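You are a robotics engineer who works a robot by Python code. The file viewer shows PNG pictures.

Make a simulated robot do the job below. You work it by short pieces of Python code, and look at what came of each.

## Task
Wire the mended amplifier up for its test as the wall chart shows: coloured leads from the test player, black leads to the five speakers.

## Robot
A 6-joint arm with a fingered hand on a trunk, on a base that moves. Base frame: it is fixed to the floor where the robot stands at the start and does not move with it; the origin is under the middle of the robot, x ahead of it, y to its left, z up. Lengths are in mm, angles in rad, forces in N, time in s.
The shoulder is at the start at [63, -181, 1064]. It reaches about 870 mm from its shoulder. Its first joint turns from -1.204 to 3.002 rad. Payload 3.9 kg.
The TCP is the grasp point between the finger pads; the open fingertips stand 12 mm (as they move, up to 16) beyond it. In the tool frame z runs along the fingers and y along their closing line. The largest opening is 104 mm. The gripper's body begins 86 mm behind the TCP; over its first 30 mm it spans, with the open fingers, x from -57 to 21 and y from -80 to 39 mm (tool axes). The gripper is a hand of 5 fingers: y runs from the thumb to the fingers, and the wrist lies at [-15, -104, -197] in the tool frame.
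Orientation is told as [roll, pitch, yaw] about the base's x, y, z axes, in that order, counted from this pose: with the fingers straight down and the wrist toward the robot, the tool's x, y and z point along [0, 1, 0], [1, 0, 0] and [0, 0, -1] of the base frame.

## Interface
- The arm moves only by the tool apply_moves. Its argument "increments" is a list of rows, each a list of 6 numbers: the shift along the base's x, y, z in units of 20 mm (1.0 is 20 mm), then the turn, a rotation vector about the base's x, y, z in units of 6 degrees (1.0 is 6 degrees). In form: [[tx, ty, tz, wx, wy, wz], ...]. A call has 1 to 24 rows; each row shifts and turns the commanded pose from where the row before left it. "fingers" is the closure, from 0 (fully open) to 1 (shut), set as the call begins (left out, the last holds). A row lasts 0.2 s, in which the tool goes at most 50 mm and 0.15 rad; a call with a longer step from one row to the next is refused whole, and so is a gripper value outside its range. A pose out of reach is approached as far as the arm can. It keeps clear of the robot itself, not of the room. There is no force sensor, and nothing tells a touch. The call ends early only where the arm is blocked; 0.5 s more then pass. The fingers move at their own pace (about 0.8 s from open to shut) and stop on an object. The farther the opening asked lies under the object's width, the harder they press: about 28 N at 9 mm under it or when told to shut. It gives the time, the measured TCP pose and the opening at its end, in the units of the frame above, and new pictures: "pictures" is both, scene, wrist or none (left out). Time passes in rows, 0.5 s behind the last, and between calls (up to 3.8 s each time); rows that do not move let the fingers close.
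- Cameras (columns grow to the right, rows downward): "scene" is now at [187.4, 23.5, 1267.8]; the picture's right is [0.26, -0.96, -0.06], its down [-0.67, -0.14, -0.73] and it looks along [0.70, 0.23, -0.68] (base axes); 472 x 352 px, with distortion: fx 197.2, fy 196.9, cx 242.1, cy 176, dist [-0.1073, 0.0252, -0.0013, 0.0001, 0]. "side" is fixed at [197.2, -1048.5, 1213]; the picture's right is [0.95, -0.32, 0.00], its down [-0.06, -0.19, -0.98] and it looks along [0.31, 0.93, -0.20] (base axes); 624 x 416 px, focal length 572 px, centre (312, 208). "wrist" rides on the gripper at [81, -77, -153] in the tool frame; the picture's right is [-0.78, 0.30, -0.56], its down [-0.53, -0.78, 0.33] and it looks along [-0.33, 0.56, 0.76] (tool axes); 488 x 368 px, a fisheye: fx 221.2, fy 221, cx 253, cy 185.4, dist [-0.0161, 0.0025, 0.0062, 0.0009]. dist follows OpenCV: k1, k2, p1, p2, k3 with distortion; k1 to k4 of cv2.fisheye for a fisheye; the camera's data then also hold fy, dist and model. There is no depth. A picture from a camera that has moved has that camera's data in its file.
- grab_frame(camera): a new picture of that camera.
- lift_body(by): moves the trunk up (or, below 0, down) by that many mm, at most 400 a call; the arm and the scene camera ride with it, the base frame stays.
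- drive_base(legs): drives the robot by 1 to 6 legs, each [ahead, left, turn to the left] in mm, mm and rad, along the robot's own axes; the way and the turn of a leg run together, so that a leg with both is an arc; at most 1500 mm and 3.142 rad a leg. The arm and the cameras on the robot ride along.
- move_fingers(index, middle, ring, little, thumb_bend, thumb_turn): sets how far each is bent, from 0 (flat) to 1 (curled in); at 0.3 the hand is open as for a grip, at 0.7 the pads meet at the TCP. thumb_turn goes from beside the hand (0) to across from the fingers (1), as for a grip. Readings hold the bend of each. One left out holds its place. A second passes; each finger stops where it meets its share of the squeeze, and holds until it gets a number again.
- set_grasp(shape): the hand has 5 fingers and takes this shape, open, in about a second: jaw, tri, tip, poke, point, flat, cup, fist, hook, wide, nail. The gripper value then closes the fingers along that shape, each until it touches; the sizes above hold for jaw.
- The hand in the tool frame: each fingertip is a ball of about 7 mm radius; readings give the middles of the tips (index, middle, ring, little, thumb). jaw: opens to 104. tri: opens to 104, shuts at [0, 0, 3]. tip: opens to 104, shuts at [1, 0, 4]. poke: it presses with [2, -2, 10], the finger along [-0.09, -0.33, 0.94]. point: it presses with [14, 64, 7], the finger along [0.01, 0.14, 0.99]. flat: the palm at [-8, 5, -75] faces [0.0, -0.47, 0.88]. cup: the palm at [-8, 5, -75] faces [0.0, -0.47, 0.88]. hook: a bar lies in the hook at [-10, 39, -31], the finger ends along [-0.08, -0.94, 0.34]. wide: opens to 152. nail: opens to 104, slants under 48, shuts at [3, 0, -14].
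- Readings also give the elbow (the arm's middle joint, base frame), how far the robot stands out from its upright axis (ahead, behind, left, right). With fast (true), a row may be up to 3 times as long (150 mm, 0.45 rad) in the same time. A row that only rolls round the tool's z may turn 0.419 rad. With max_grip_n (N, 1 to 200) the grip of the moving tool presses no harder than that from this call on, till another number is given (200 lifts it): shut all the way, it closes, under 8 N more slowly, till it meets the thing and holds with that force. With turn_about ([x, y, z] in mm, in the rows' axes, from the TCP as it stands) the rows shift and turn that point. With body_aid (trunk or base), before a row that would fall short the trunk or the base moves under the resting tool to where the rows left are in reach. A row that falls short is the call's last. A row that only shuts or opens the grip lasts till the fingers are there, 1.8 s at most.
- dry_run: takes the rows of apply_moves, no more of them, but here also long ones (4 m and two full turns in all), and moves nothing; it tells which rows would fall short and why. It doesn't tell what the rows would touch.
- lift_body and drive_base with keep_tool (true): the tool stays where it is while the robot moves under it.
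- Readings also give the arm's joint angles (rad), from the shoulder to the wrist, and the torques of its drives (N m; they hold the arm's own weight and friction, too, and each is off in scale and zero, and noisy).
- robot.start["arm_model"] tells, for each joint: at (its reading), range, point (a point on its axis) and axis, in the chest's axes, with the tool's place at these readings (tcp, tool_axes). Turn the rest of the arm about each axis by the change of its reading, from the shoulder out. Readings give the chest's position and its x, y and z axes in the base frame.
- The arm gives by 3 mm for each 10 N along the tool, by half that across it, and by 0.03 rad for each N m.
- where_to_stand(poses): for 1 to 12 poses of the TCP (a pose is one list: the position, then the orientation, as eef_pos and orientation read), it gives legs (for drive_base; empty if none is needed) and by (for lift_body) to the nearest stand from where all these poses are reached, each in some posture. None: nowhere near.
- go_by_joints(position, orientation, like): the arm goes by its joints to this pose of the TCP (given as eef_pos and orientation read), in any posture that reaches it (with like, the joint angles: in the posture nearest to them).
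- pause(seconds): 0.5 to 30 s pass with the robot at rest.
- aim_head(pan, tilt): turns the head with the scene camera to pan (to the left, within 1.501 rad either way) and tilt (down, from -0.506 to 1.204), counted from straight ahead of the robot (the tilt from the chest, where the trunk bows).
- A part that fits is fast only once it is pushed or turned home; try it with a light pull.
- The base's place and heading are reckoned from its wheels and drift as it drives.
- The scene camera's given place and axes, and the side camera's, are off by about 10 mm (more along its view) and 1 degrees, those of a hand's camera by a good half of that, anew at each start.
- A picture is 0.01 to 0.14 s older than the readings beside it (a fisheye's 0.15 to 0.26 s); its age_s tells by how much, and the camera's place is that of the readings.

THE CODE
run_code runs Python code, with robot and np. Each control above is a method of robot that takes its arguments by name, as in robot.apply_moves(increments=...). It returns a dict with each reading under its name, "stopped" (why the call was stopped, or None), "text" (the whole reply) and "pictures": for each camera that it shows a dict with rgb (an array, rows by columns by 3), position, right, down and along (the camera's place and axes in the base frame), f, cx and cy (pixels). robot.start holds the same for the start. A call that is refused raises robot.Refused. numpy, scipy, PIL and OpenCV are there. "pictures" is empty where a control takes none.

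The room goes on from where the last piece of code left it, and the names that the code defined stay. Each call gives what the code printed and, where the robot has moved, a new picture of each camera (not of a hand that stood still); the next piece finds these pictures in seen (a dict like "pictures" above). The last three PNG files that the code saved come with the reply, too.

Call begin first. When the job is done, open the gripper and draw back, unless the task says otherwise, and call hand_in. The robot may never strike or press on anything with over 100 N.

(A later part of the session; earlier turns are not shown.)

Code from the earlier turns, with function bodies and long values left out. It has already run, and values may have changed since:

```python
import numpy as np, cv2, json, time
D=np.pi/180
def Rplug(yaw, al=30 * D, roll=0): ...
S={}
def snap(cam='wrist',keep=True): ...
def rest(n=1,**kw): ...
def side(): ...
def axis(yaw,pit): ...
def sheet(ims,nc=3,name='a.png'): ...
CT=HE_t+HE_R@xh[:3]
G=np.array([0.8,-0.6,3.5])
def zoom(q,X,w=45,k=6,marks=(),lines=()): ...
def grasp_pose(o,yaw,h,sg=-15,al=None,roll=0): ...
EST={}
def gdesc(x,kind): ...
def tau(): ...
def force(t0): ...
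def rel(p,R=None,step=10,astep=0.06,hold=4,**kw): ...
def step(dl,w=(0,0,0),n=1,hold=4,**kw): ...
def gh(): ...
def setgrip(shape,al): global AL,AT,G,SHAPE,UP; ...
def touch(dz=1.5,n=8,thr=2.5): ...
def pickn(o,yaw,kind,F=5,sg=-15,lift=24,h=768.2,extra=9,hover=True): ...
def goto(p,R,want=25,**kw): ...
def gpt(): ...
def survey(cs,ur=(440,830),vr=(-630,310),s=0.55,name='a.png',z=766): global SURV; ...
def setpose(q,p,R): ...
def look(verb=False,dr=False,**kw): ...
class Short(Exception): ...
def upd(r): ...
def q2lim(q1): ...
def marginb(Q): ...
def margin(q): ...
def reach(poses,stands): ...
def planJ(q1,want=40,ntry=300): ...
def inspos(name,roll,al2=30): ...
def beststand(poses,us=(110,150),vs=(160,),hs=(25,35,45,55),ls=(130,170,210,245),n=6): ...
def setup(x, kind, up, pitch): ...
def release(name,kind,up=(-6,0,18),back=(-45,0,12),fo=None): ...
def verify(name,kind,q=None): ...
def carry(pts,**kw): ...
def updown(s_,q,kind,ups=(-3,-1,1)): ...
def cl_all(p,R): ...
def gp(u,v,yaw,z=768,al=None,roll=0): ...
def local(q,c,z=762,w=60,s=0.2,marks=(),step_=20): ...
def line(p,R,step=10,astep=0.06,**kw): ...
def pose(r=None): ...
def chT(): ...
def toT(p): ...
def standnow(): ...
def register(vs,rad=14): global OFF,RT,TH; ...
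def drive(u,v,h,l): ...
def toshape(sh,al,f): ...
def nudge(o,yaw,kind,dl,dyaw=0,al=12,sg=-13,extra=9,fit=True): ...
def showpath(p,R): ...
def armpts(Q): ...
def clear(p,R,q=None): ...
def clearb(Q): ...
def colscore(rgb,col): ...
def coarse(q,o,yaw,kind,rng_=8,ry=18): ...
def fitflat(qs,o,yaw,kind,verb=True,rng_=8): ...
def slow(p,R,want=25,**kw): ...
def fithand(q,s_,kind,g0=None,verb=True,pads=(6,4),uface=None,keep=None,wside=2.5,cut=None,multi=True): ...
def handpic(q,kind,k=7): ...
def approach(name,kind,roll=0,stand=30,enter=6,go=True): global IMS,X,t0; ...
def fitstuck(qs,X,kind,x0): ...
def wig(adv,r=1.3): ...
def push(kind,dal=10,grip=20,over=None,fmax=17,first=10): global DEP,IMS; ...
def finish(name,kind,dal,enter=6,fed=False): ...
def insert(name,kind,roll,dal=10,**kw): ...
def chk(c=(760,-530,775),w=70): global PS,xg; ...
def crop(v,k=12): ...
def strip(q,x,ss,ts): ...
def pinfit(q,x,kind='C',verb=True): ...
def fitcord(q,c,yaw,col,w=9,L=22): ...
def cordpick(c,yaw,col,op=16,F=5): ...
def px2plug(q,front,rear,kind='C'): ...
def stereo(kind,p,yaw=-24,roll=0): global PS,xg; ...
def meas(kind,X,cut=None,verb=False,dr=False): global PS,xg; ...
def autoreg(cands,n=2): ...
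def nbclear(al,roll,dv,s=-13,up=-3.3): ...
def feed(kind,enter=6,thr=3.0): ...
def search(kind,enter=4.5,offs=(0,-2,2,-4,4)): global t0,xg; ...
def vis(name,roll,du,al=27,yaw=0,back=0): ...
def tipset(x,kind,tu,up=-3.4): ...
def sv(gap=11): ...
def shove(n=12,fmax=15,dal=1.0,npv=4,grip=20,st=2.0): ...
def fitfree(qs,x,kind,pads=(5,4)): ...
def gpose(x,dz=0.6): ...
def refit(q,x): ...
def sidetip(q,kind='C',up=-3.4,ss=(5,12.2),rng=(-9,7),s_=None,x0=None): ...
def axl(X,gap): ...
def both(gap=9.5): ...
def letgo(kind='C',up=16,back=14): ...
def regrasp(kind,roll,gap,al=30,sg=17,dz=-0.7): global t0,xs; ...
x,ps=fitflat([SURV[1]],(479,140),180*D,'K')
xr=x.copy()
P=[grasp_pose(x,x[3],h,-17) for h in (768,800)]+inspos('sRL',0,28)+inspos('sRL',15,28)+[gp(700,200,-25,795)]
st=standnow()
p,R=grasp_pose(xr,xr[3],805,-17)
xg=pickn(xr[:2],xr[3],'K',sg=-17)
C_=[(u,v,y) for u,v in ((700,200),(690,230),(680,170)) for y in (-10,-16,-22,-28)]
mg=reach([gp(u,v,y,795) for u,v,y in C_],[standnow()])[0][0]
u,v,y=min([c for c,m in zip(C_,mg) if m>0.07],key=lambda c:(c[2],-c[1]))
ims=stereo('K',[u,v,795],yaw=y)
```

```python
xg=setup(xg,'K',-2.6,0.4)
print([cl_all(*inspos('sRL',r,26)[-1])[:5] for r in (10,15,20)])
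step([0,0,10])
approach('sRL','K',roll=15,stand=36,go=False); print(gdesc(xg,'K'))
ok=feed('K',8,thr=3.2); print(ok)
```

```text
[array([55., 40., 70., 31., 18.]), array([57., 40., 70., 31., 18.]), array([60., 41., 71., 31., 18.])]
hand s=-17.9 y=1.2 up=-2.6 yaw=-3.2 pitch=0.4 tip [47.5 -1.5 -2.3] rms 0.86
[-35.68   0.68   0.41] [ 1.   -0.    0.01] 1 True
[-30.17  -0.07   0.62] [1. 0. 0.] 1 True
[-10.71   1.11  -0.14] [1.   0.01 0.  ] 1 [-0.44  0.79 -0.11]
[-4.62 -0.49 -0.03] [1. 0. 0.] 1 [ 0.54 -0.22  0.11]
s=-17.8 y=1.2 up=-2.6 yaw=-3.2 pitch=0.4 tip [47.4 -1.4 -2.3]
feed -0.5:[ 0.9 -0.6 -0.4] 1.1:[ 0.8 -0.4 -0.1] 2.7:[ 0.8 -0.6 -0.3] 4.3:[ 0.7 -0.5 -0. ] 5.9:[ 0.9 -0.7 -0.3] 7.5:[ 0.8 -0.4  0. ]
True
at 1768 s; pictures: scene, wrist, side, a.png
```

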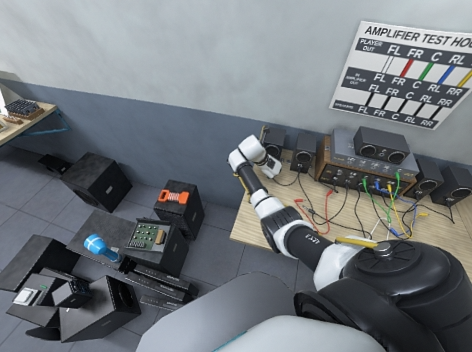

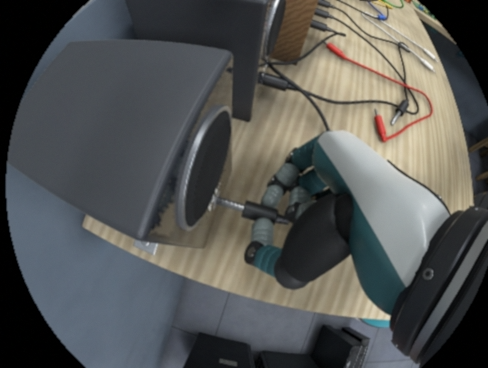

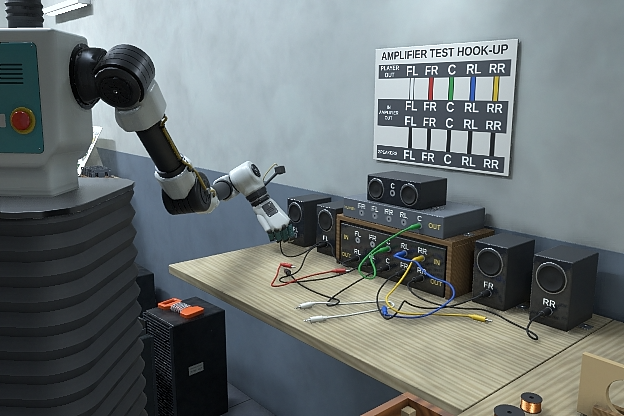

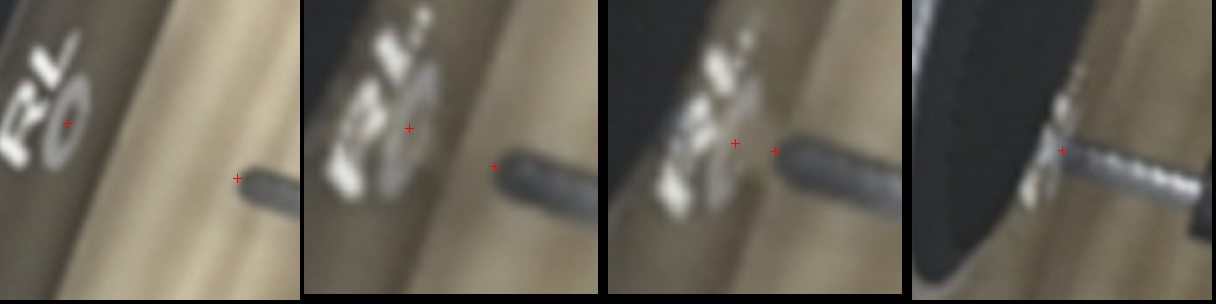

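```python
finish('sRL','K',3,fed=True)
```

```text
entered True (26.5, 11)
9/9.6:1.8N 12/11.3:2.9N 15/16.1:2.8N 18/16.6:3.8N 21/18.6:7.3N 24/19.7:10.5N 27/24.9:8.7N 30/27.6:8.4N 33/30.0:8.5N 36/32.3:13.8N 39/33.5:16.0N 42/35.4:18.7N [18.7 -0.3 -0.9] 8.0
pull [-2.9  0.7  0.7]
sRL gap by rear edge 1.50 rings 0
at 1789 s; pictures: scene, wrist, side, c.png, b.png
```

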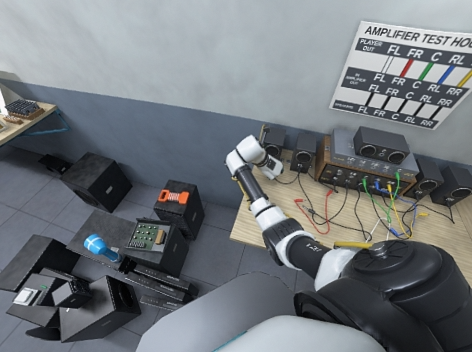

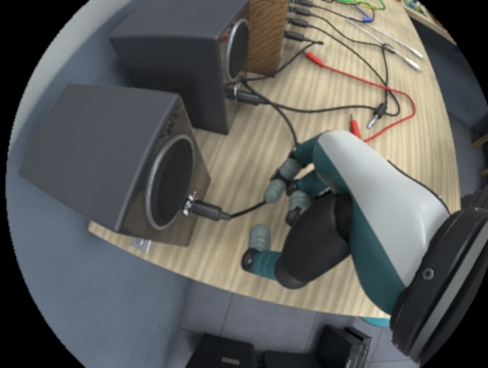

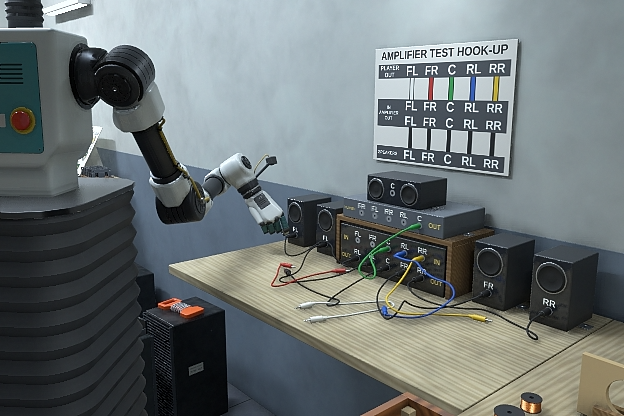

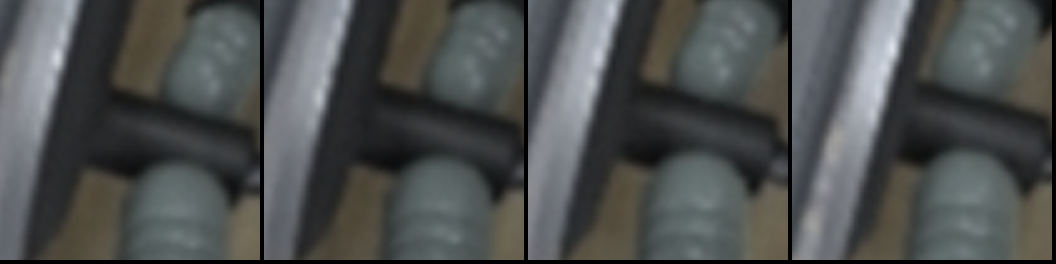

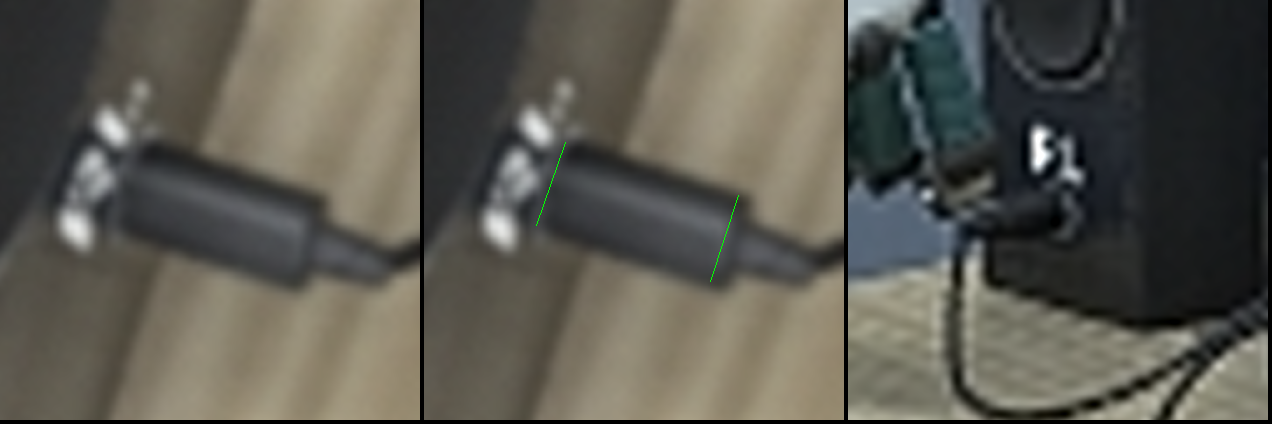

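```python
step([-25,0,30],n=3)
survey([([640,150,1000],60,-5,10),([600,200,1000],90,-5,10)],ur=(440,850),vr=(-220,320),s=0.42)
COL='red'; x,ps=fitflat([SURV[0]],(680,70),-72*D,'C'); xr=x.copy()
setgrip('tip',8)
print(reach([gp(676,83,108,772),gp(676,83,108,800),gp(650,130,150,772),gp(620,140,190,772),gp(620,140,190,810),gp(620,140,210,772)],[standnow()])[0])
setgrip('nail',27)
print(reach([gp(620,140,y) for y in (-20,0,20,40,60)]+[gp(650,150,y) for y in (-20,0,20,40,60)],[standnow(),(110,174,39*D,210),(110,174,39*D,245)])[0])
```

```text
skip [640, 150, 1000] [640.09  46.71 851.07] None
flat [679.1  68.4 764.9] [-73.4   0. ] rms 0.89 coarse 0.91 [-0.9  1.4]
[[0.45 0.34 0.44 0.8  0.7  0.47]]
[[ 0.06  0.06  0.04  0.09  0.22  0.09  0.12  0.1   0.14  0.26]
 [ 0.08  0.01 -0.01  0.02  0.12  0.15  0.07  0.04  0.07  0.16]
 [ 0.1   0.02 -0.    0.02  0.1   0.12  0.09  0.05  0.08  0.14]]
at 1796 s; pictures: scene, wrist, side, a.png
```

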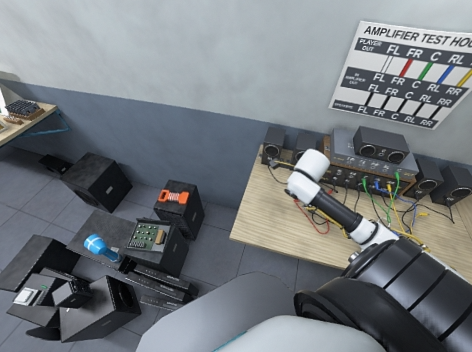

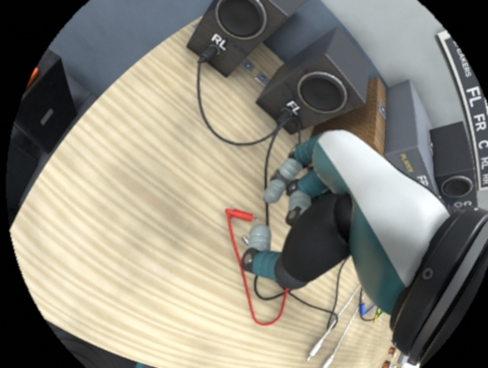

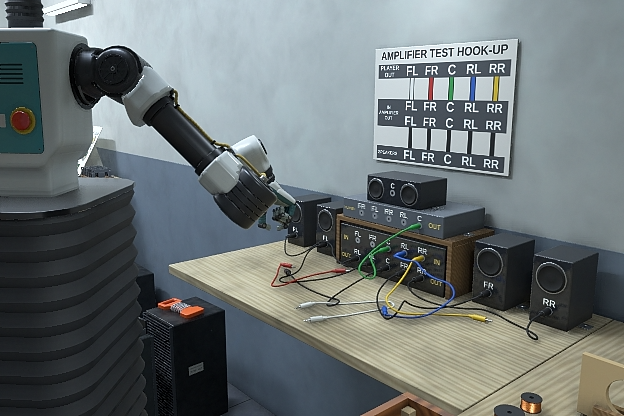

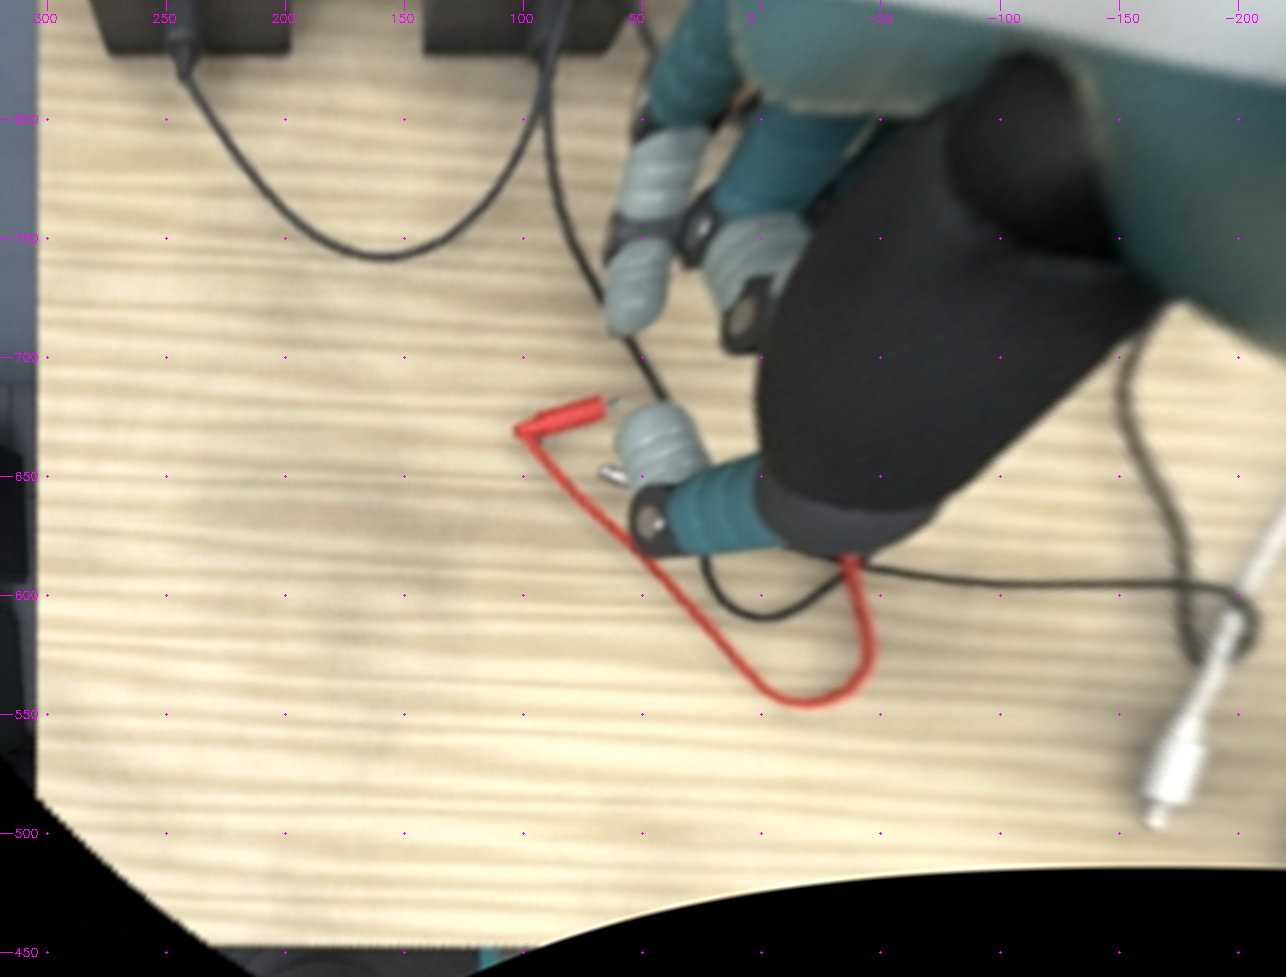

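```python
toshape('tip',4,1-19/104)
c=xr[:2]-13*axis(xr[3],0)[:2]; y0=xr[3]/D+180; print(c,y0)
P=[gp(c[0]+(655-c[0])*f,c[1]+(150-c[1])*f,y0+118*f,770.5) for f in np.linspace(0,1,6)]; print(reach(P+[gp(655,150,y0+118,810)],[standnow()])[0],[clear(*p) for p in P])
slow(*gp(c[0],c[1],y0,800)); q=look(); x,ps=fitflat([q],xr[:2],xr[3],'C'); c=x[:2]-13*axis(x[3],0)[:2]
rel(*gp(c[0],c[1],y0,782)); q=look(); t0=tau(); rel(*gp(c[0],c[1],y0,770.0),step=5); q=look(); print(gh(),force(t0).round(1)); ims=[zoom(q,gpt(),55,4)]
rest(6,fingers=1.0,max_grip_n=3); q=look(); print(S['opening']); ims.append(zoom(q,gpt(),55,4)); sheet(ims,3)
```

```text
[675.37  80.89] 106.64796214321822
[[0.57 0.34 0.39 0.75 0.62 0.24 0.23]] [(24.0, 16), (24.0, 16), (24.0, 16), (24.0, 16), (24.0, 16), (24.0, 16)]
flat [678.   67.9 764.9] [-73.4   0. ] rms 0.96 coarse 0.90 [-0.1  0.4]
771.1 [-1.5 -0.2  1.5]
0.2
at 1806 s; pictures: scene, wrist, side, a.png
```

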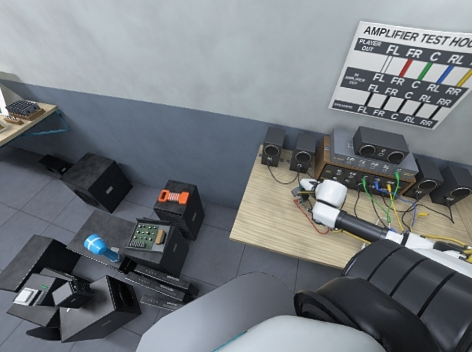

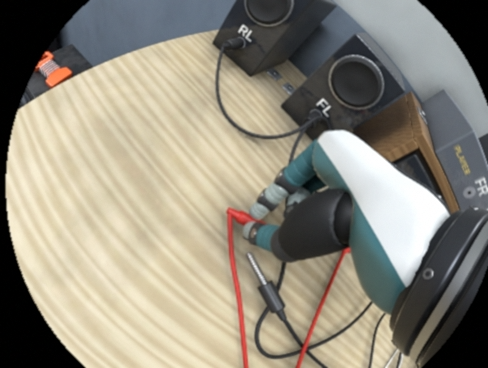

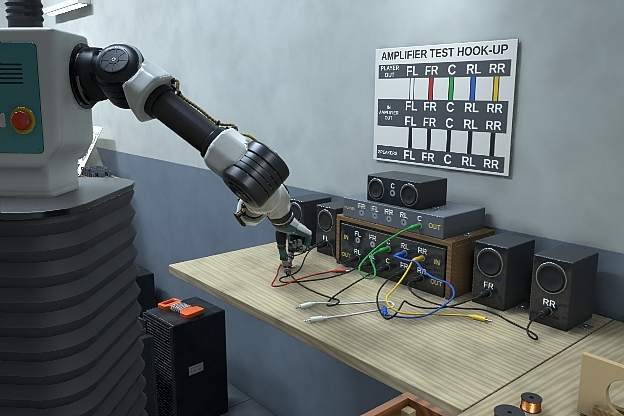

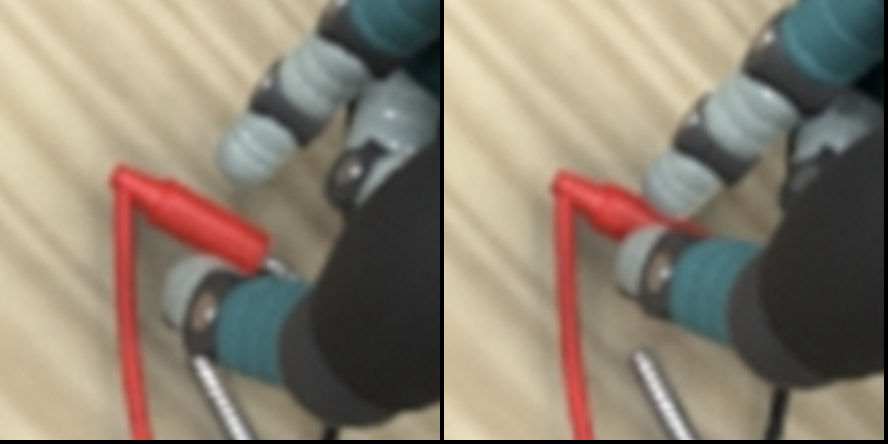

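```python
rest(4,fingers=1-18/104,max_grip_n=200); look(); touch(1.3,4,1.8); step([0,0,0.8],hold=1)
rest(6,fingers=1-5/104,max_grip_n=3); q=look(); print(S['opening'],gh()); ims=[zoom(q,gpt(),55,4)]; z=gh()
if S['opening']>3:
    for f in (0.25,0.5,0.75,1):
        rel(*gp(c[0]+(655-c[0])*f,c[1]+(150-c[1])*f,y0+118*f,z+0.3),step=5,astep=0.1,hold=3); q=look(); print(S['opening'],gh()); ims.append(zoom(q,gpt(),55,4))
        if abs(gh()-z)>1: step([0,0,z-gh()],hold=1)
sheet(ims,5)
```

```text
down 769.3 [-0.18  0.01  0.11]
  down 768.1 [-0.38 -0.42  0.31]
  down 768.0 [-0.16  0.24 -2.17]
6.6 768.3
4.7 768.4
5.6 768.5
3.2 768.7
3.2 769.3
at 1823 s; pictures: scene, wrist, side, a.png
```

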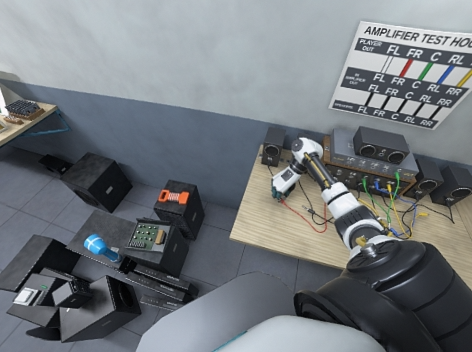

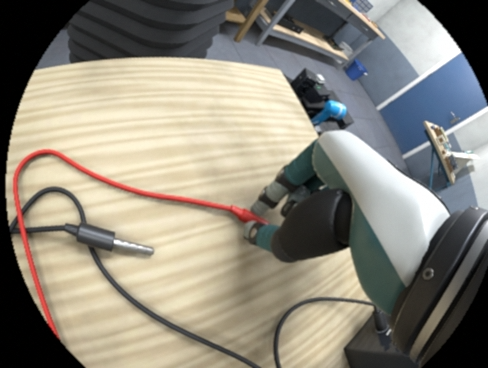

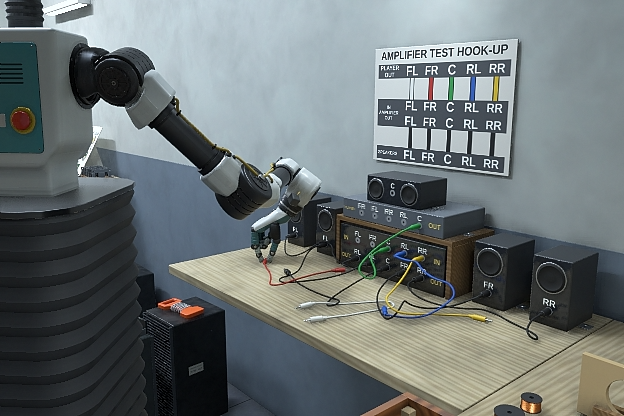

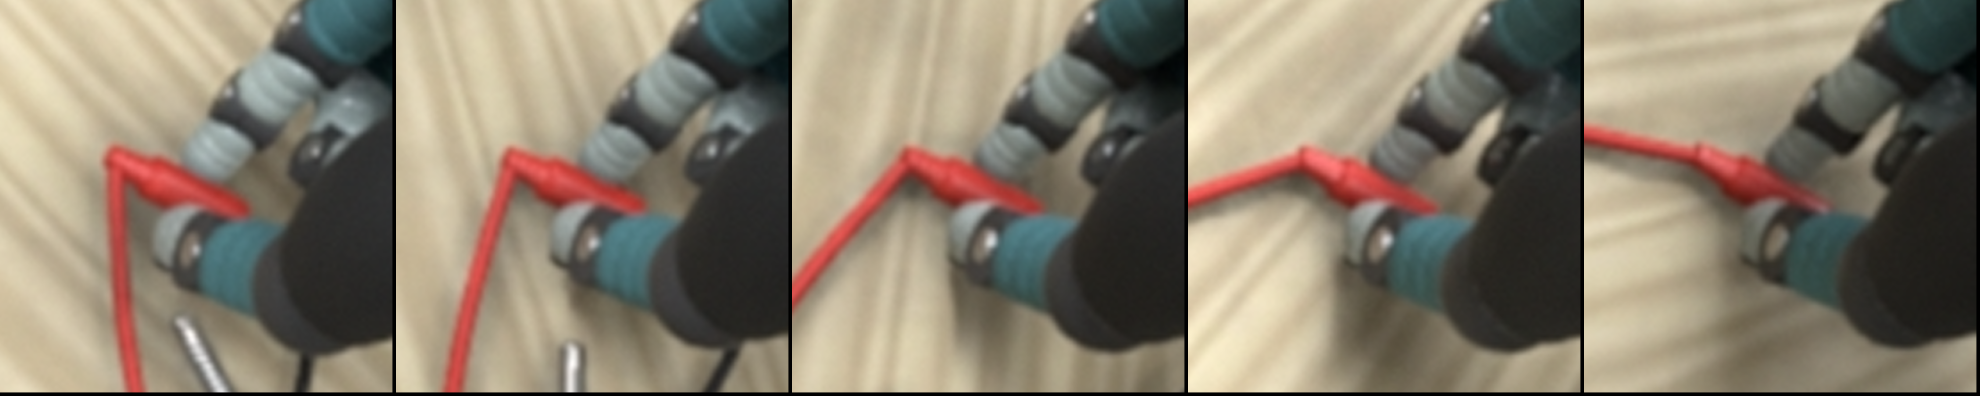

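```python
rest(4,fingers=1-20/104,max_grip_n=200); step([0,0,42],n=4); q=look(); x,ps=fitflat([q],np.array([655,150])+13*axis(45*D,0)[:2],45*D,'C'); xr=x.copy()
toshape('nail',27,0.8)
P=[grasp_pose(x,x[3],h,-17) for h in (768,800)]+inspos('inFR',-10,30)+[gp(715,-100,-28,845,roll=-12),gp(775,-105,0,832,45,-10)]+inspos('inFL',-10,30)
print(reach(P,[standnow(),(112,170,45*D,210),(112,170,39*D,210),(112,170,39*D,170)])[0])
```

```text
flat [661.6 160.  764.9] [59.3  0. ] rms 1.34 coarse 0.91 [0.4 0.8]
[[ 0.28  0.32  0.29  0.34  0.43 -1.    0.19  0.2   0.27  0.37]
 [ 0.24  0.27  0.38  0.44  0.48  0.06  0.18  0.31  0.38  0.48]
 [ 0.16  0.17  0.42  0.48  0.59  0.12  0.3   0.38  0.44  0.54]
 [ 0.18  0.2   0.31  0.37  0.47  0.    0.35  0.26  0.33  0.43]]
at 1830 s; pictures: scene, wrist, side
```

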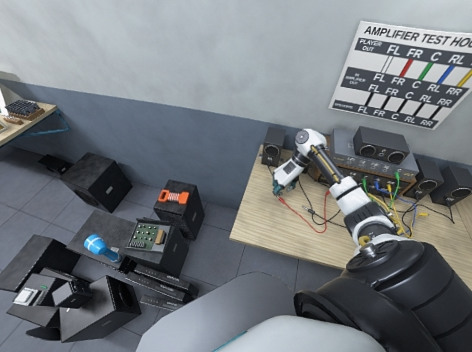

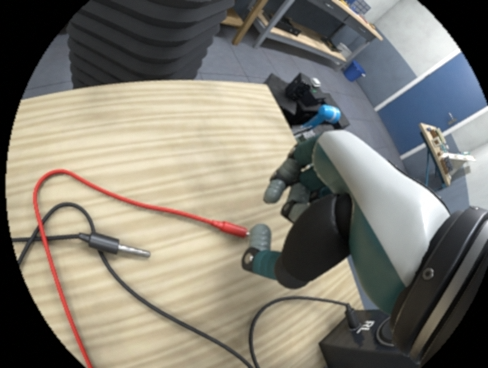

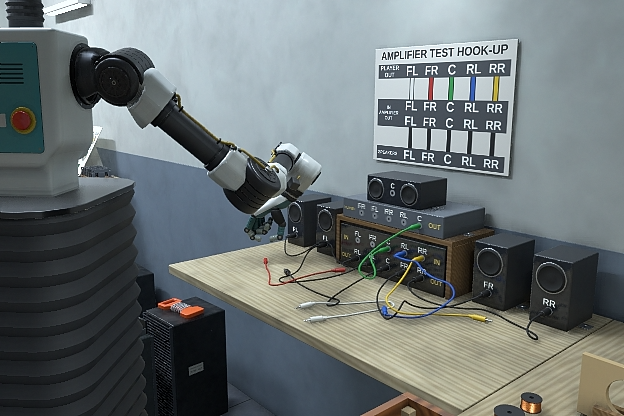

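```python
pa=showpath(*gp(630,130,60,850,20)); slow(*gp(630,130,60,850,20))
st=standnow(); drive(st[0],st[1],39,210)
autoreg([(u,v,y,z,al) for z,al in ((880,10),(860,20),(880,25)) for u,v,y in ((680,-40,25),(670,20,40),(660,-60,10),(650,40,20))])
setgrip('nail',27); COL='red'
carry([(650,140,835,55)])
xg=pickn(xr[:2],xr[3],'C',sg=-17,lift=20,h=767.9)
if xg is not None:
    rest(4,fingers=1.0,max_grip_n=8); rest(3); q=look(); xg=pinfit(q,xg); print(S['opening'])
```

```text
[656. 152. 829.] yaw -139 pitch -20 (66.5, 16)
[657. 156. 834.] yaw -152 pitch -16 (74.8, 13)
[657. 161. 836.] yaw -167 pitch -14 (72.8, 15)
[656. 167. 837.] yaw 176 pitch -16 (69.0, 15)
[655. 172. 836.] yaw 159 pitch -19 (66.8, 15)
[654. 176. 834.] yaw 141 pitch -22 (66.8, 15)
[652. 176. 833.] yaw 122 pitch -24 (69.4, 15)
[650. 171. 834.] yaw 103 pitch -23 (74.8, 15)
[645. 159. 837.] yaw 84 pitch -18 (77.5, 16)
[636. 140. 845.] yaw 67 pitch -11 (81.4, 16)
[630. 130. 850.] yaw 60 pitch -7 (85.1, 16)
(108.6, 170.5, 0.6824936285840096, 210.0) [625.35  82.53 874.6 ]
at (680, -40, 25, 880, 10)
at (670, 20, 40, 880, 10)
reg 6 [-1.44 -1.48 -1.24 -3.35  1.07 -3.28] 0.08
reg 7 [-1.77  0.45 -0.79 -2.23  1.14 -4.34] 0.08
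turn mrad 1.5 shift [0.58 1.45 0.38] (108.9, 171.1, 0.68403201410587, 210.0)
flat [662.8 162.1 764.9] [55.9  0. ] rms 0.73 coarse 0.86 [0.3 0.1]
flat [662.7 162.7 764.9] [55.  0.] rms 1.07 coarse 0.83 [0.8 1.6]
at [ 0.02 -0.06  0.13  0.13 -0.27  0.03] 768.0 -1.7
shut 6.5 [3.6, 9.0, -13.8] [2.8, -13.2, -16.1] 768.0 [ 1.37  0.09 -1.31]
hand s=-16.6 y=-0.6 up=-3.1 yaw=-3.3 pitch=-0.0 tip [30.2 -2.3 -3.1] rms 1.03
lifted 5.3 [3.9, 8.2, -14.3] [2.1, -13.5, -14.8]
hand s=-17.0 y=-1.6 up=-3.1 yaw=-3.4 pitch=-0.0 tip [30.5 -3.4 -3.1] rms 1.11
pin s=-17.1 y=-1.3 up=-3.1 yaw=-5.1 pitch=-0.0 tip [30.5 -4.  -3.1] body off -0.05 w 10.7
4.5
at 1864 s; pictures: scene, wrist, side, a.png
```

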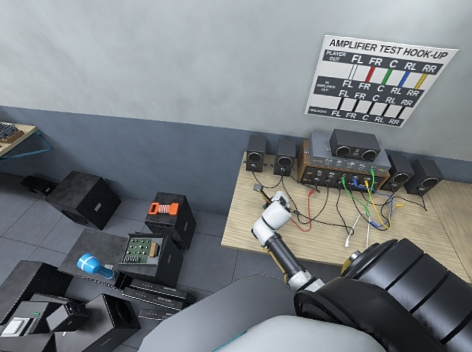

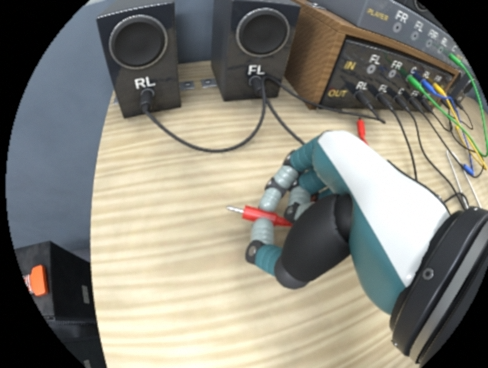

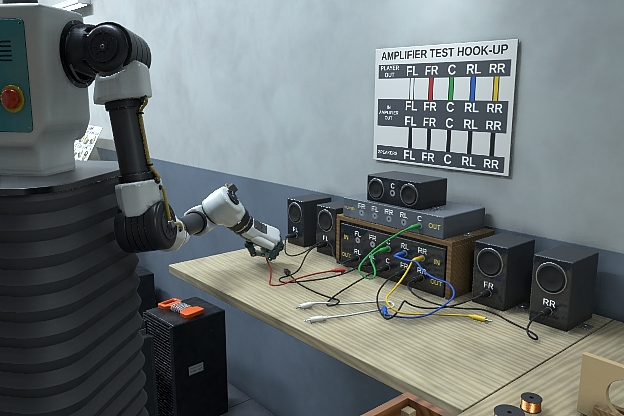

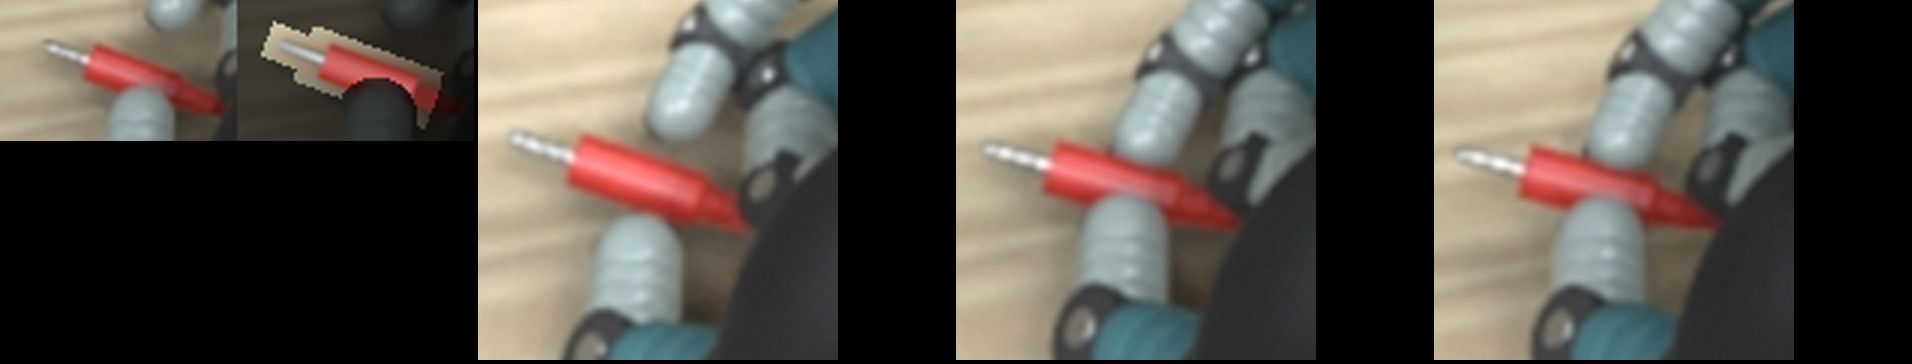

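```python
carry([(640,100,825,40),(660,0,850,15),(690,-80,855,0)])
line(*gp(705,-90,-27,853,roll=-10)); rest(3); q=look(); xg=pinfit(q,setup(xg,'C',-4.3,2)); print(len(q['det']),q.get('dx'),S['opening'])
x_,im=sidetip(q,up=-4.3); sheet([im,zoom(q,gpt(),40,5),zoom(side(),gpt(),25,10)],3)
```

```text
pin s=-17.2 y=-1.3 up=-4.3 yaw=-0.9 pitch=2.0 tip [31.  -1.7 -3.2] body off -0.16 w 10.6
2 [-0.32 -0.79  0.81  0.86 -0.22 -0.75] 4.8
side: tip up -2.5 contrast 141/32 s=-17.1 y=-1.3 up=-4.3 yaw=-1.6 pitch=3.4 tip [31.  -2.1 -2.5]
at 1873 s; pictures: scene, wrist, side, a.png
```

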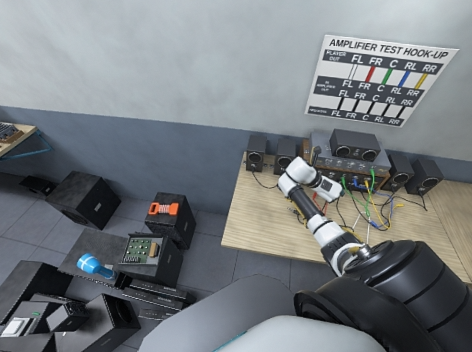

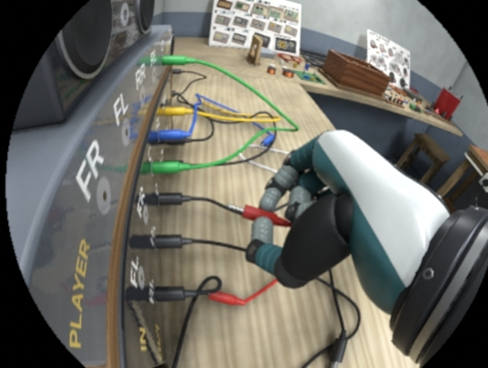

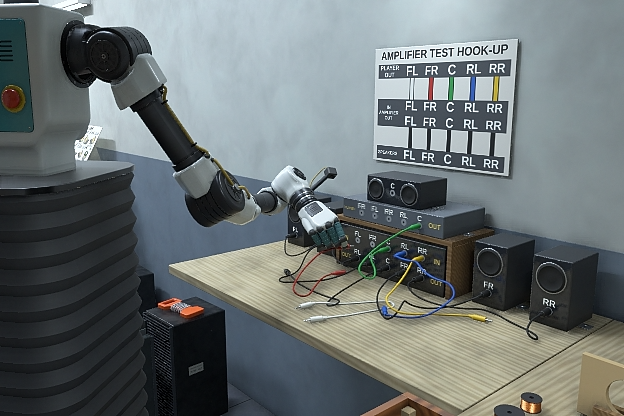

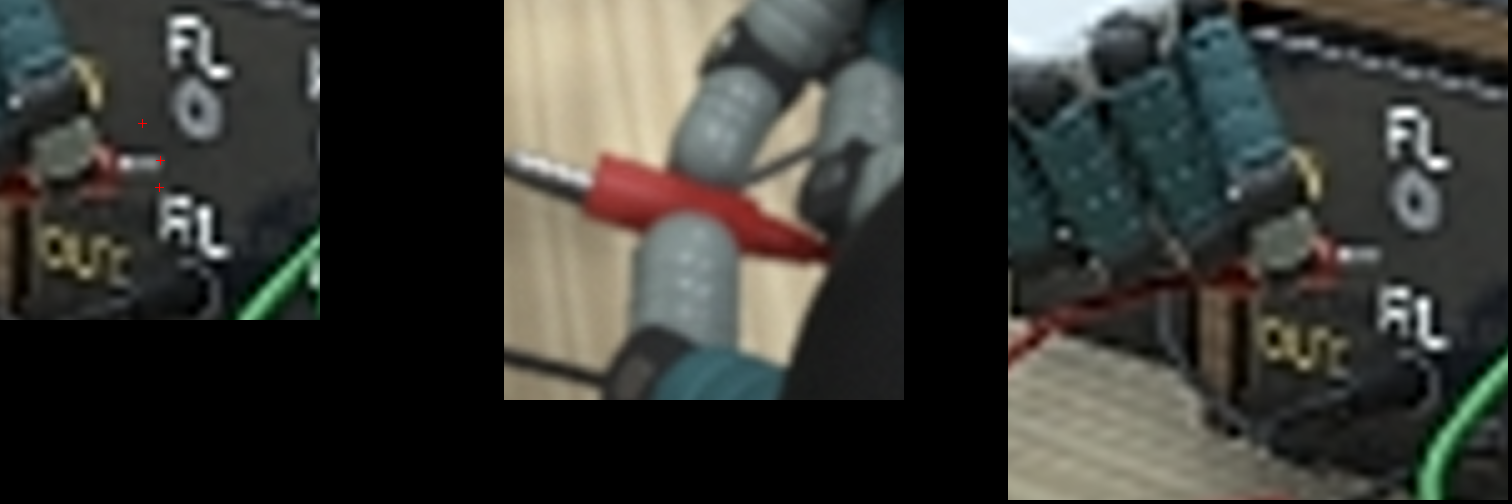

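```python
xg=tipset(x_,'C',-2.9,-4.6)
approach('inFR','C',roll=-14,stand=38,go=False); print(gdesc(xg,'C'),cl_all(EST['p']+[8,0,0],EST['R'])[[0,15,16]])
ok=feed('C',5.5,thr=2.8); print(ok,S['opening']); q=setpose(snap(),EST['p'],EST['R']); pinfit(q,xg); both()
```

```text
pin s=-17.4 y=-1.0 up=-4.6 yaw=-2.1 pitch=3.2 tip [31.3 -2.1 -2.9] body off -0.10 w 11.2
[-37.95  -2.01  -0.76] [ 1.    0.01 -0.  ] 5 True
[-32.51   0.15   0.28] [ 1.    0.04 -0.01] 4 True
[-11.   0.   0.] [ 1.    0.04 -0.01] 0 [0. 0. 0.]
[-4.  0.  0.] [ 1.    0.04 -0.01] 0 [0. 0. 0.]
s=-16.8 y=0.1 up=-4.6 yaw=-4.5 pitch=3.2 tip [30.6 -2.3 -2.9] [23. 23. 14.]
feed -0.5:[-0.3  0.6  0.5] 1.1:[-0.8  1.4  0.4] 2.7:[0.9 0.8 0.1] 4.3:[1.1 2.1 1.1] 5.9:[3.1 0.5 0.5]
False 4.4
pin s=-16.1 y=-1.3 up=-4.6 yaw=-0.6 pitch=3.2 tip [30.  -1.6 -3. ] body off -0.02 w 10.2
at 1886 s; pictures: scene, wrist, side, a.png, b.png
```

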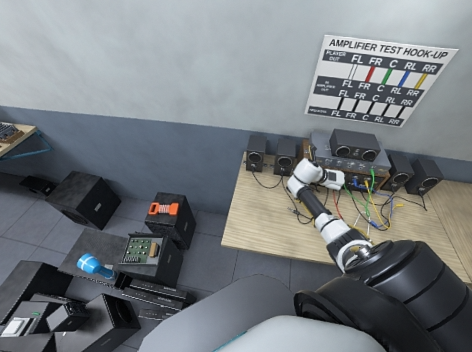

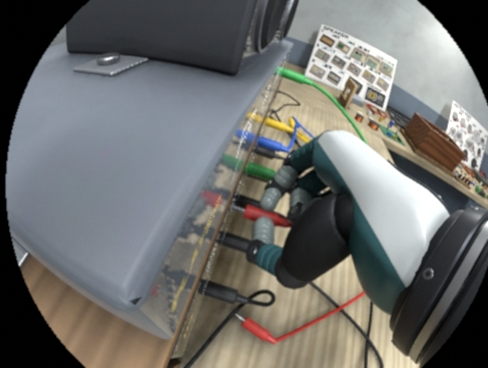

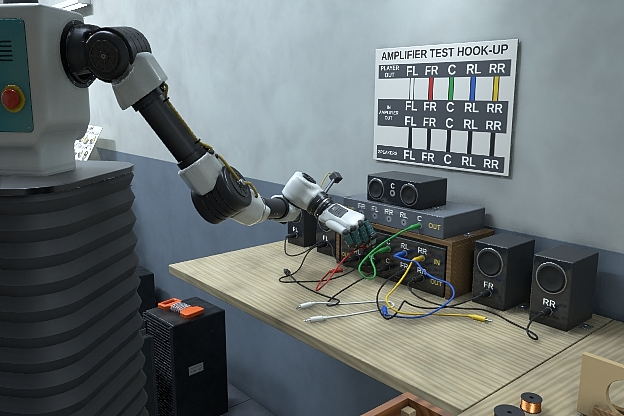

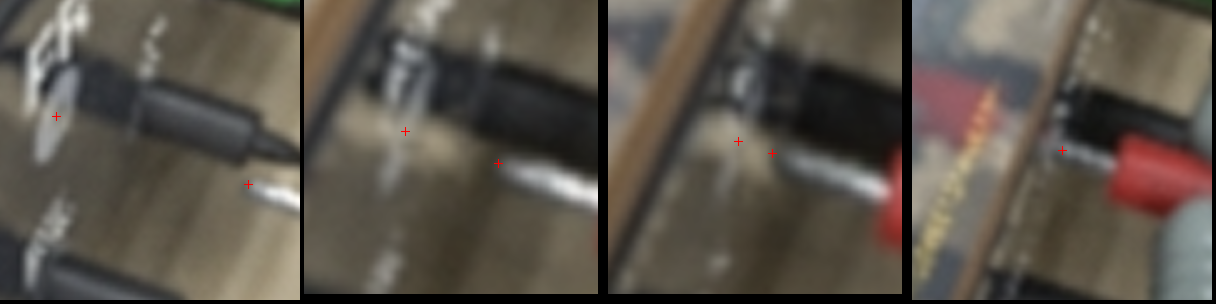

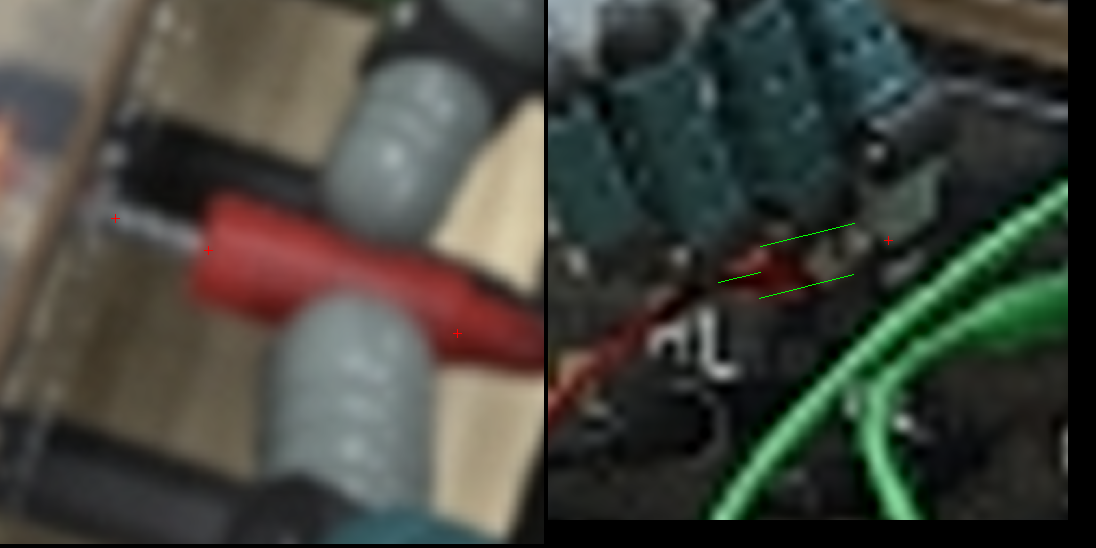

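```python
step([0,0.6,0],hold=1); F=shove(n=12,fmax=14.5,dal=1.2,grip=17)
```

```text
-23:2.4 -21:4.2 -19:4.3 -17:7.9 -15:9.4 -13:7.4 -11:7.8 -9:11.9 -7:13.7 -5:13.8 -3:13.6 -1:14.1 [14.1  0.8  1.7] 4.1 [23.  6. -4.]
at 1901 s; pictures: scene, wrist, side, c.png
```

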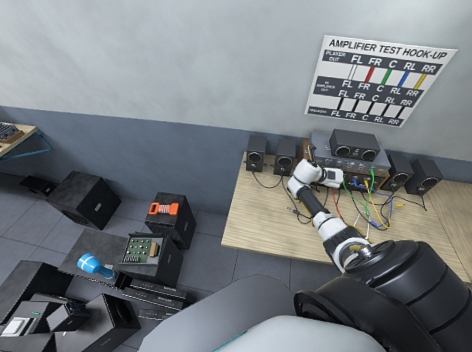

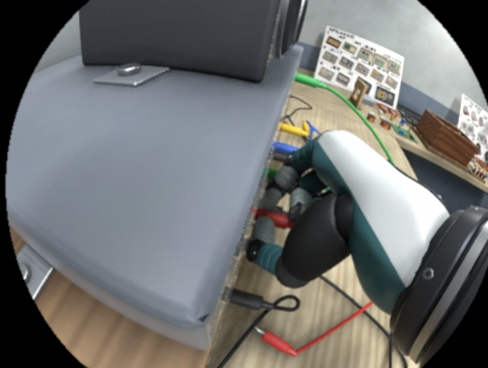

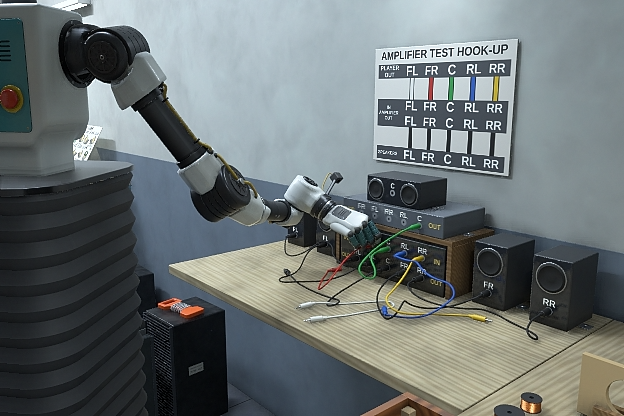

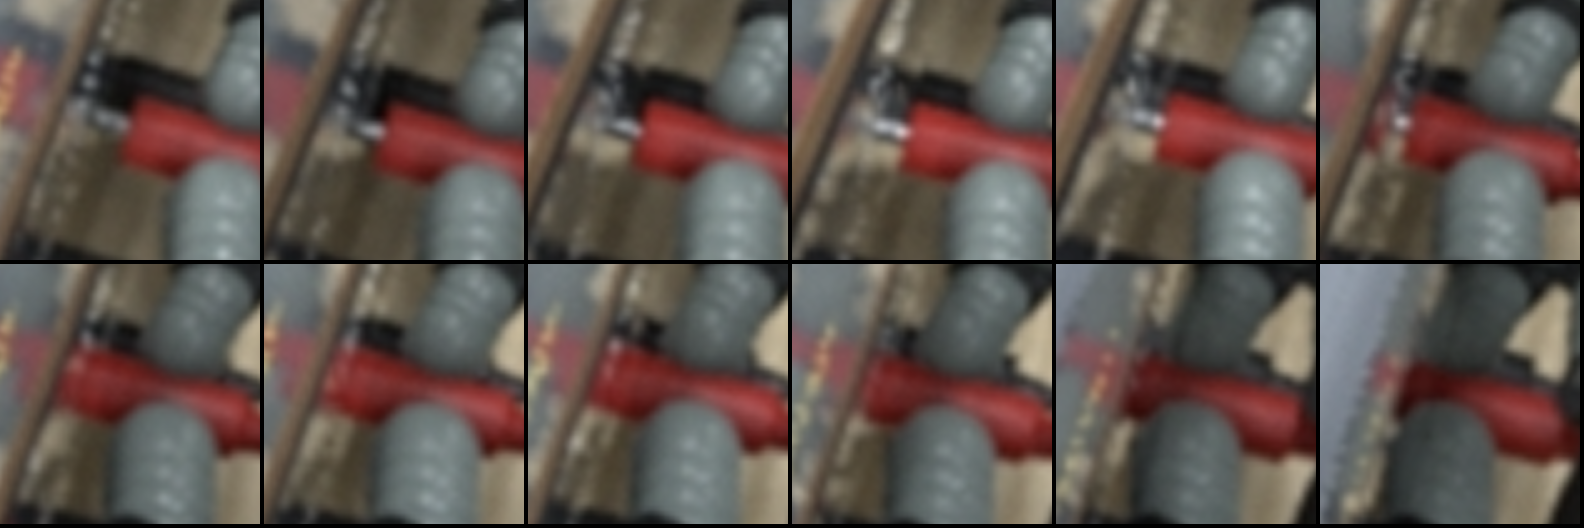

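```python
release('inFR','C')
step([-20,20,25],n=3)
survey([([640,60,1020],45,-5,10),([620,-60,1000],20,10,-10),([600,-120,990],10,15,-10)],ur=(440,850),vr=(-380,160),s=0.42)
```

```text
pull [-2.4  2.1  1.4]
inFR gap by rear edge 2.25 rings 2
skip [640, 60, 1020] [613.36 -39.8  871.07] None
skip [620, -60, 1000] [ 607.48 -173.9   859.57] None
skip [600, -120, 990] [ 581.59 -228.26  845.8 ] None
Traceback (most recent call last):
  File "code234", line 4, in <module>
    survey([([640,60,1020],45,-5,10),([620,-60,1000],20,10,-10),([600,-120,990],10,15,-10)],ur=(440,850),vr=(-380,160),s=0.42)
    ~~~~~~^^^^^^^^^^^^^^^^^^^^^^^^^^^^^^^^^^^^^^^^^^^^^^^^^^^^^^^^^^^^^^^^^^^^^^^^^^^^^^^^^^^^^^^^^^^^^^^^^^^^^^^^^^^^^^^^^^^^
  File "code57", line 12, in survey
    Image.fromarray(grid(mosaic(SURV,z,ur,vr,s),ur,vr,s,50,(255,0,255))).save(name)
                    ~~~~^^^^^^^^^^^^^^^^^^^^^^^^^^^^^^^^^^^^^^^^^^^^^^^
  File "code7", line 15, in grid
    im=im.copy()
       ^^^^^^^
AttributeError: 'NoneType' object has no attribute 'copy'
at 1912 s; pictures: scene, wrist, side, b.png
```

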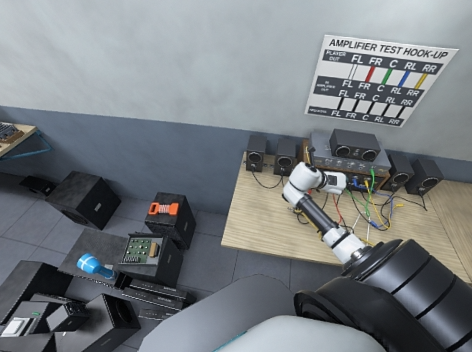

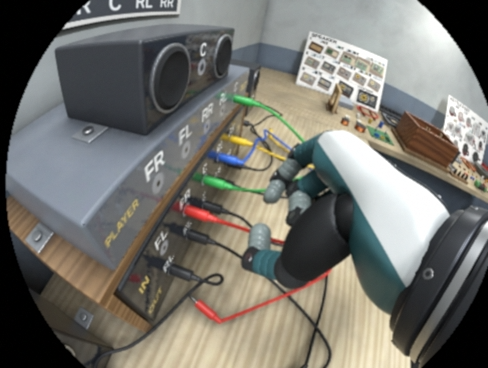

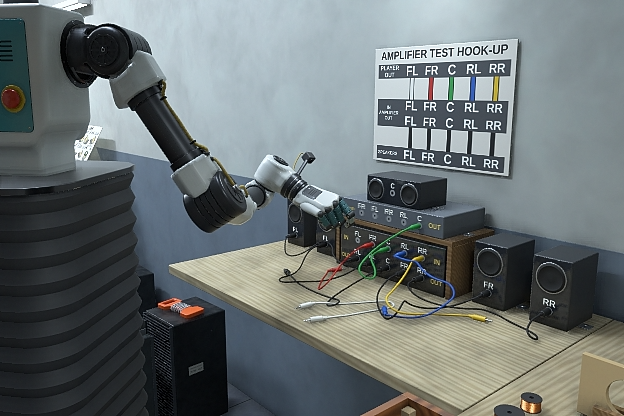

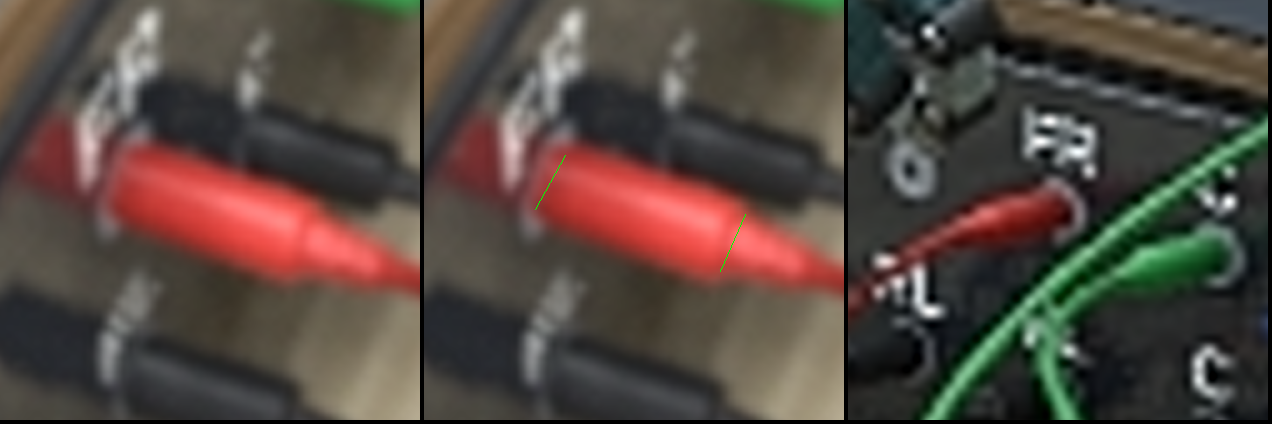

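```python
def autosurvey(targets,ur,vr,s=0.42,zs=(1000,1040),name='a.png'):
    cs=[]
    for u,v in targets:
        C_=[([u,v,z],y,al,r) for z in zs for y in (-10,10,30,50,70,90,120,150) for al,r in ((-5,10),(10,0),(10,20))]
        P=[(np.array(c,float)-Rplug(y*D,al*D,r*D)@CT,Rplug(y*D,al*D,r*D)) for c,y,al,r in C_]; mg=reach(P,[standnow()])[0][0]; best=None
        for c_,(p,R),m in zip(C_,P,mg):
            g=p+R@G
            if m<0.1 or g[2]<(880 if g[0]>640 and -330<g[1]<-40 else 835) or (g[0]>680 and -300<g[1]<-60) or clear(p,R)[0]<25: continue
            sc_=min(m,0.3)-abs(c_[1]-50)/500-(c_[2]+5)/200-(c_[0][2]-zs[0])/800
            if best is None or sc_>best[0]: best=(sc_,c_)
        if best: cs.append(best[1])
        else: print('none for',u,v)
    print(cs); survey(cs,ur=ur,vr=vr,s=s,name=name)
autosurvey([(620,130),(600,20),(580,-100)],(440,850),(-380,200))
```

```text
none for 580 -100
[([620, 130, 1000], 70, -5, 10), ([600, 20, 1000], 30, 10, 0)]
at 1920 s; pictures: scene, wrist, side, a.png
```

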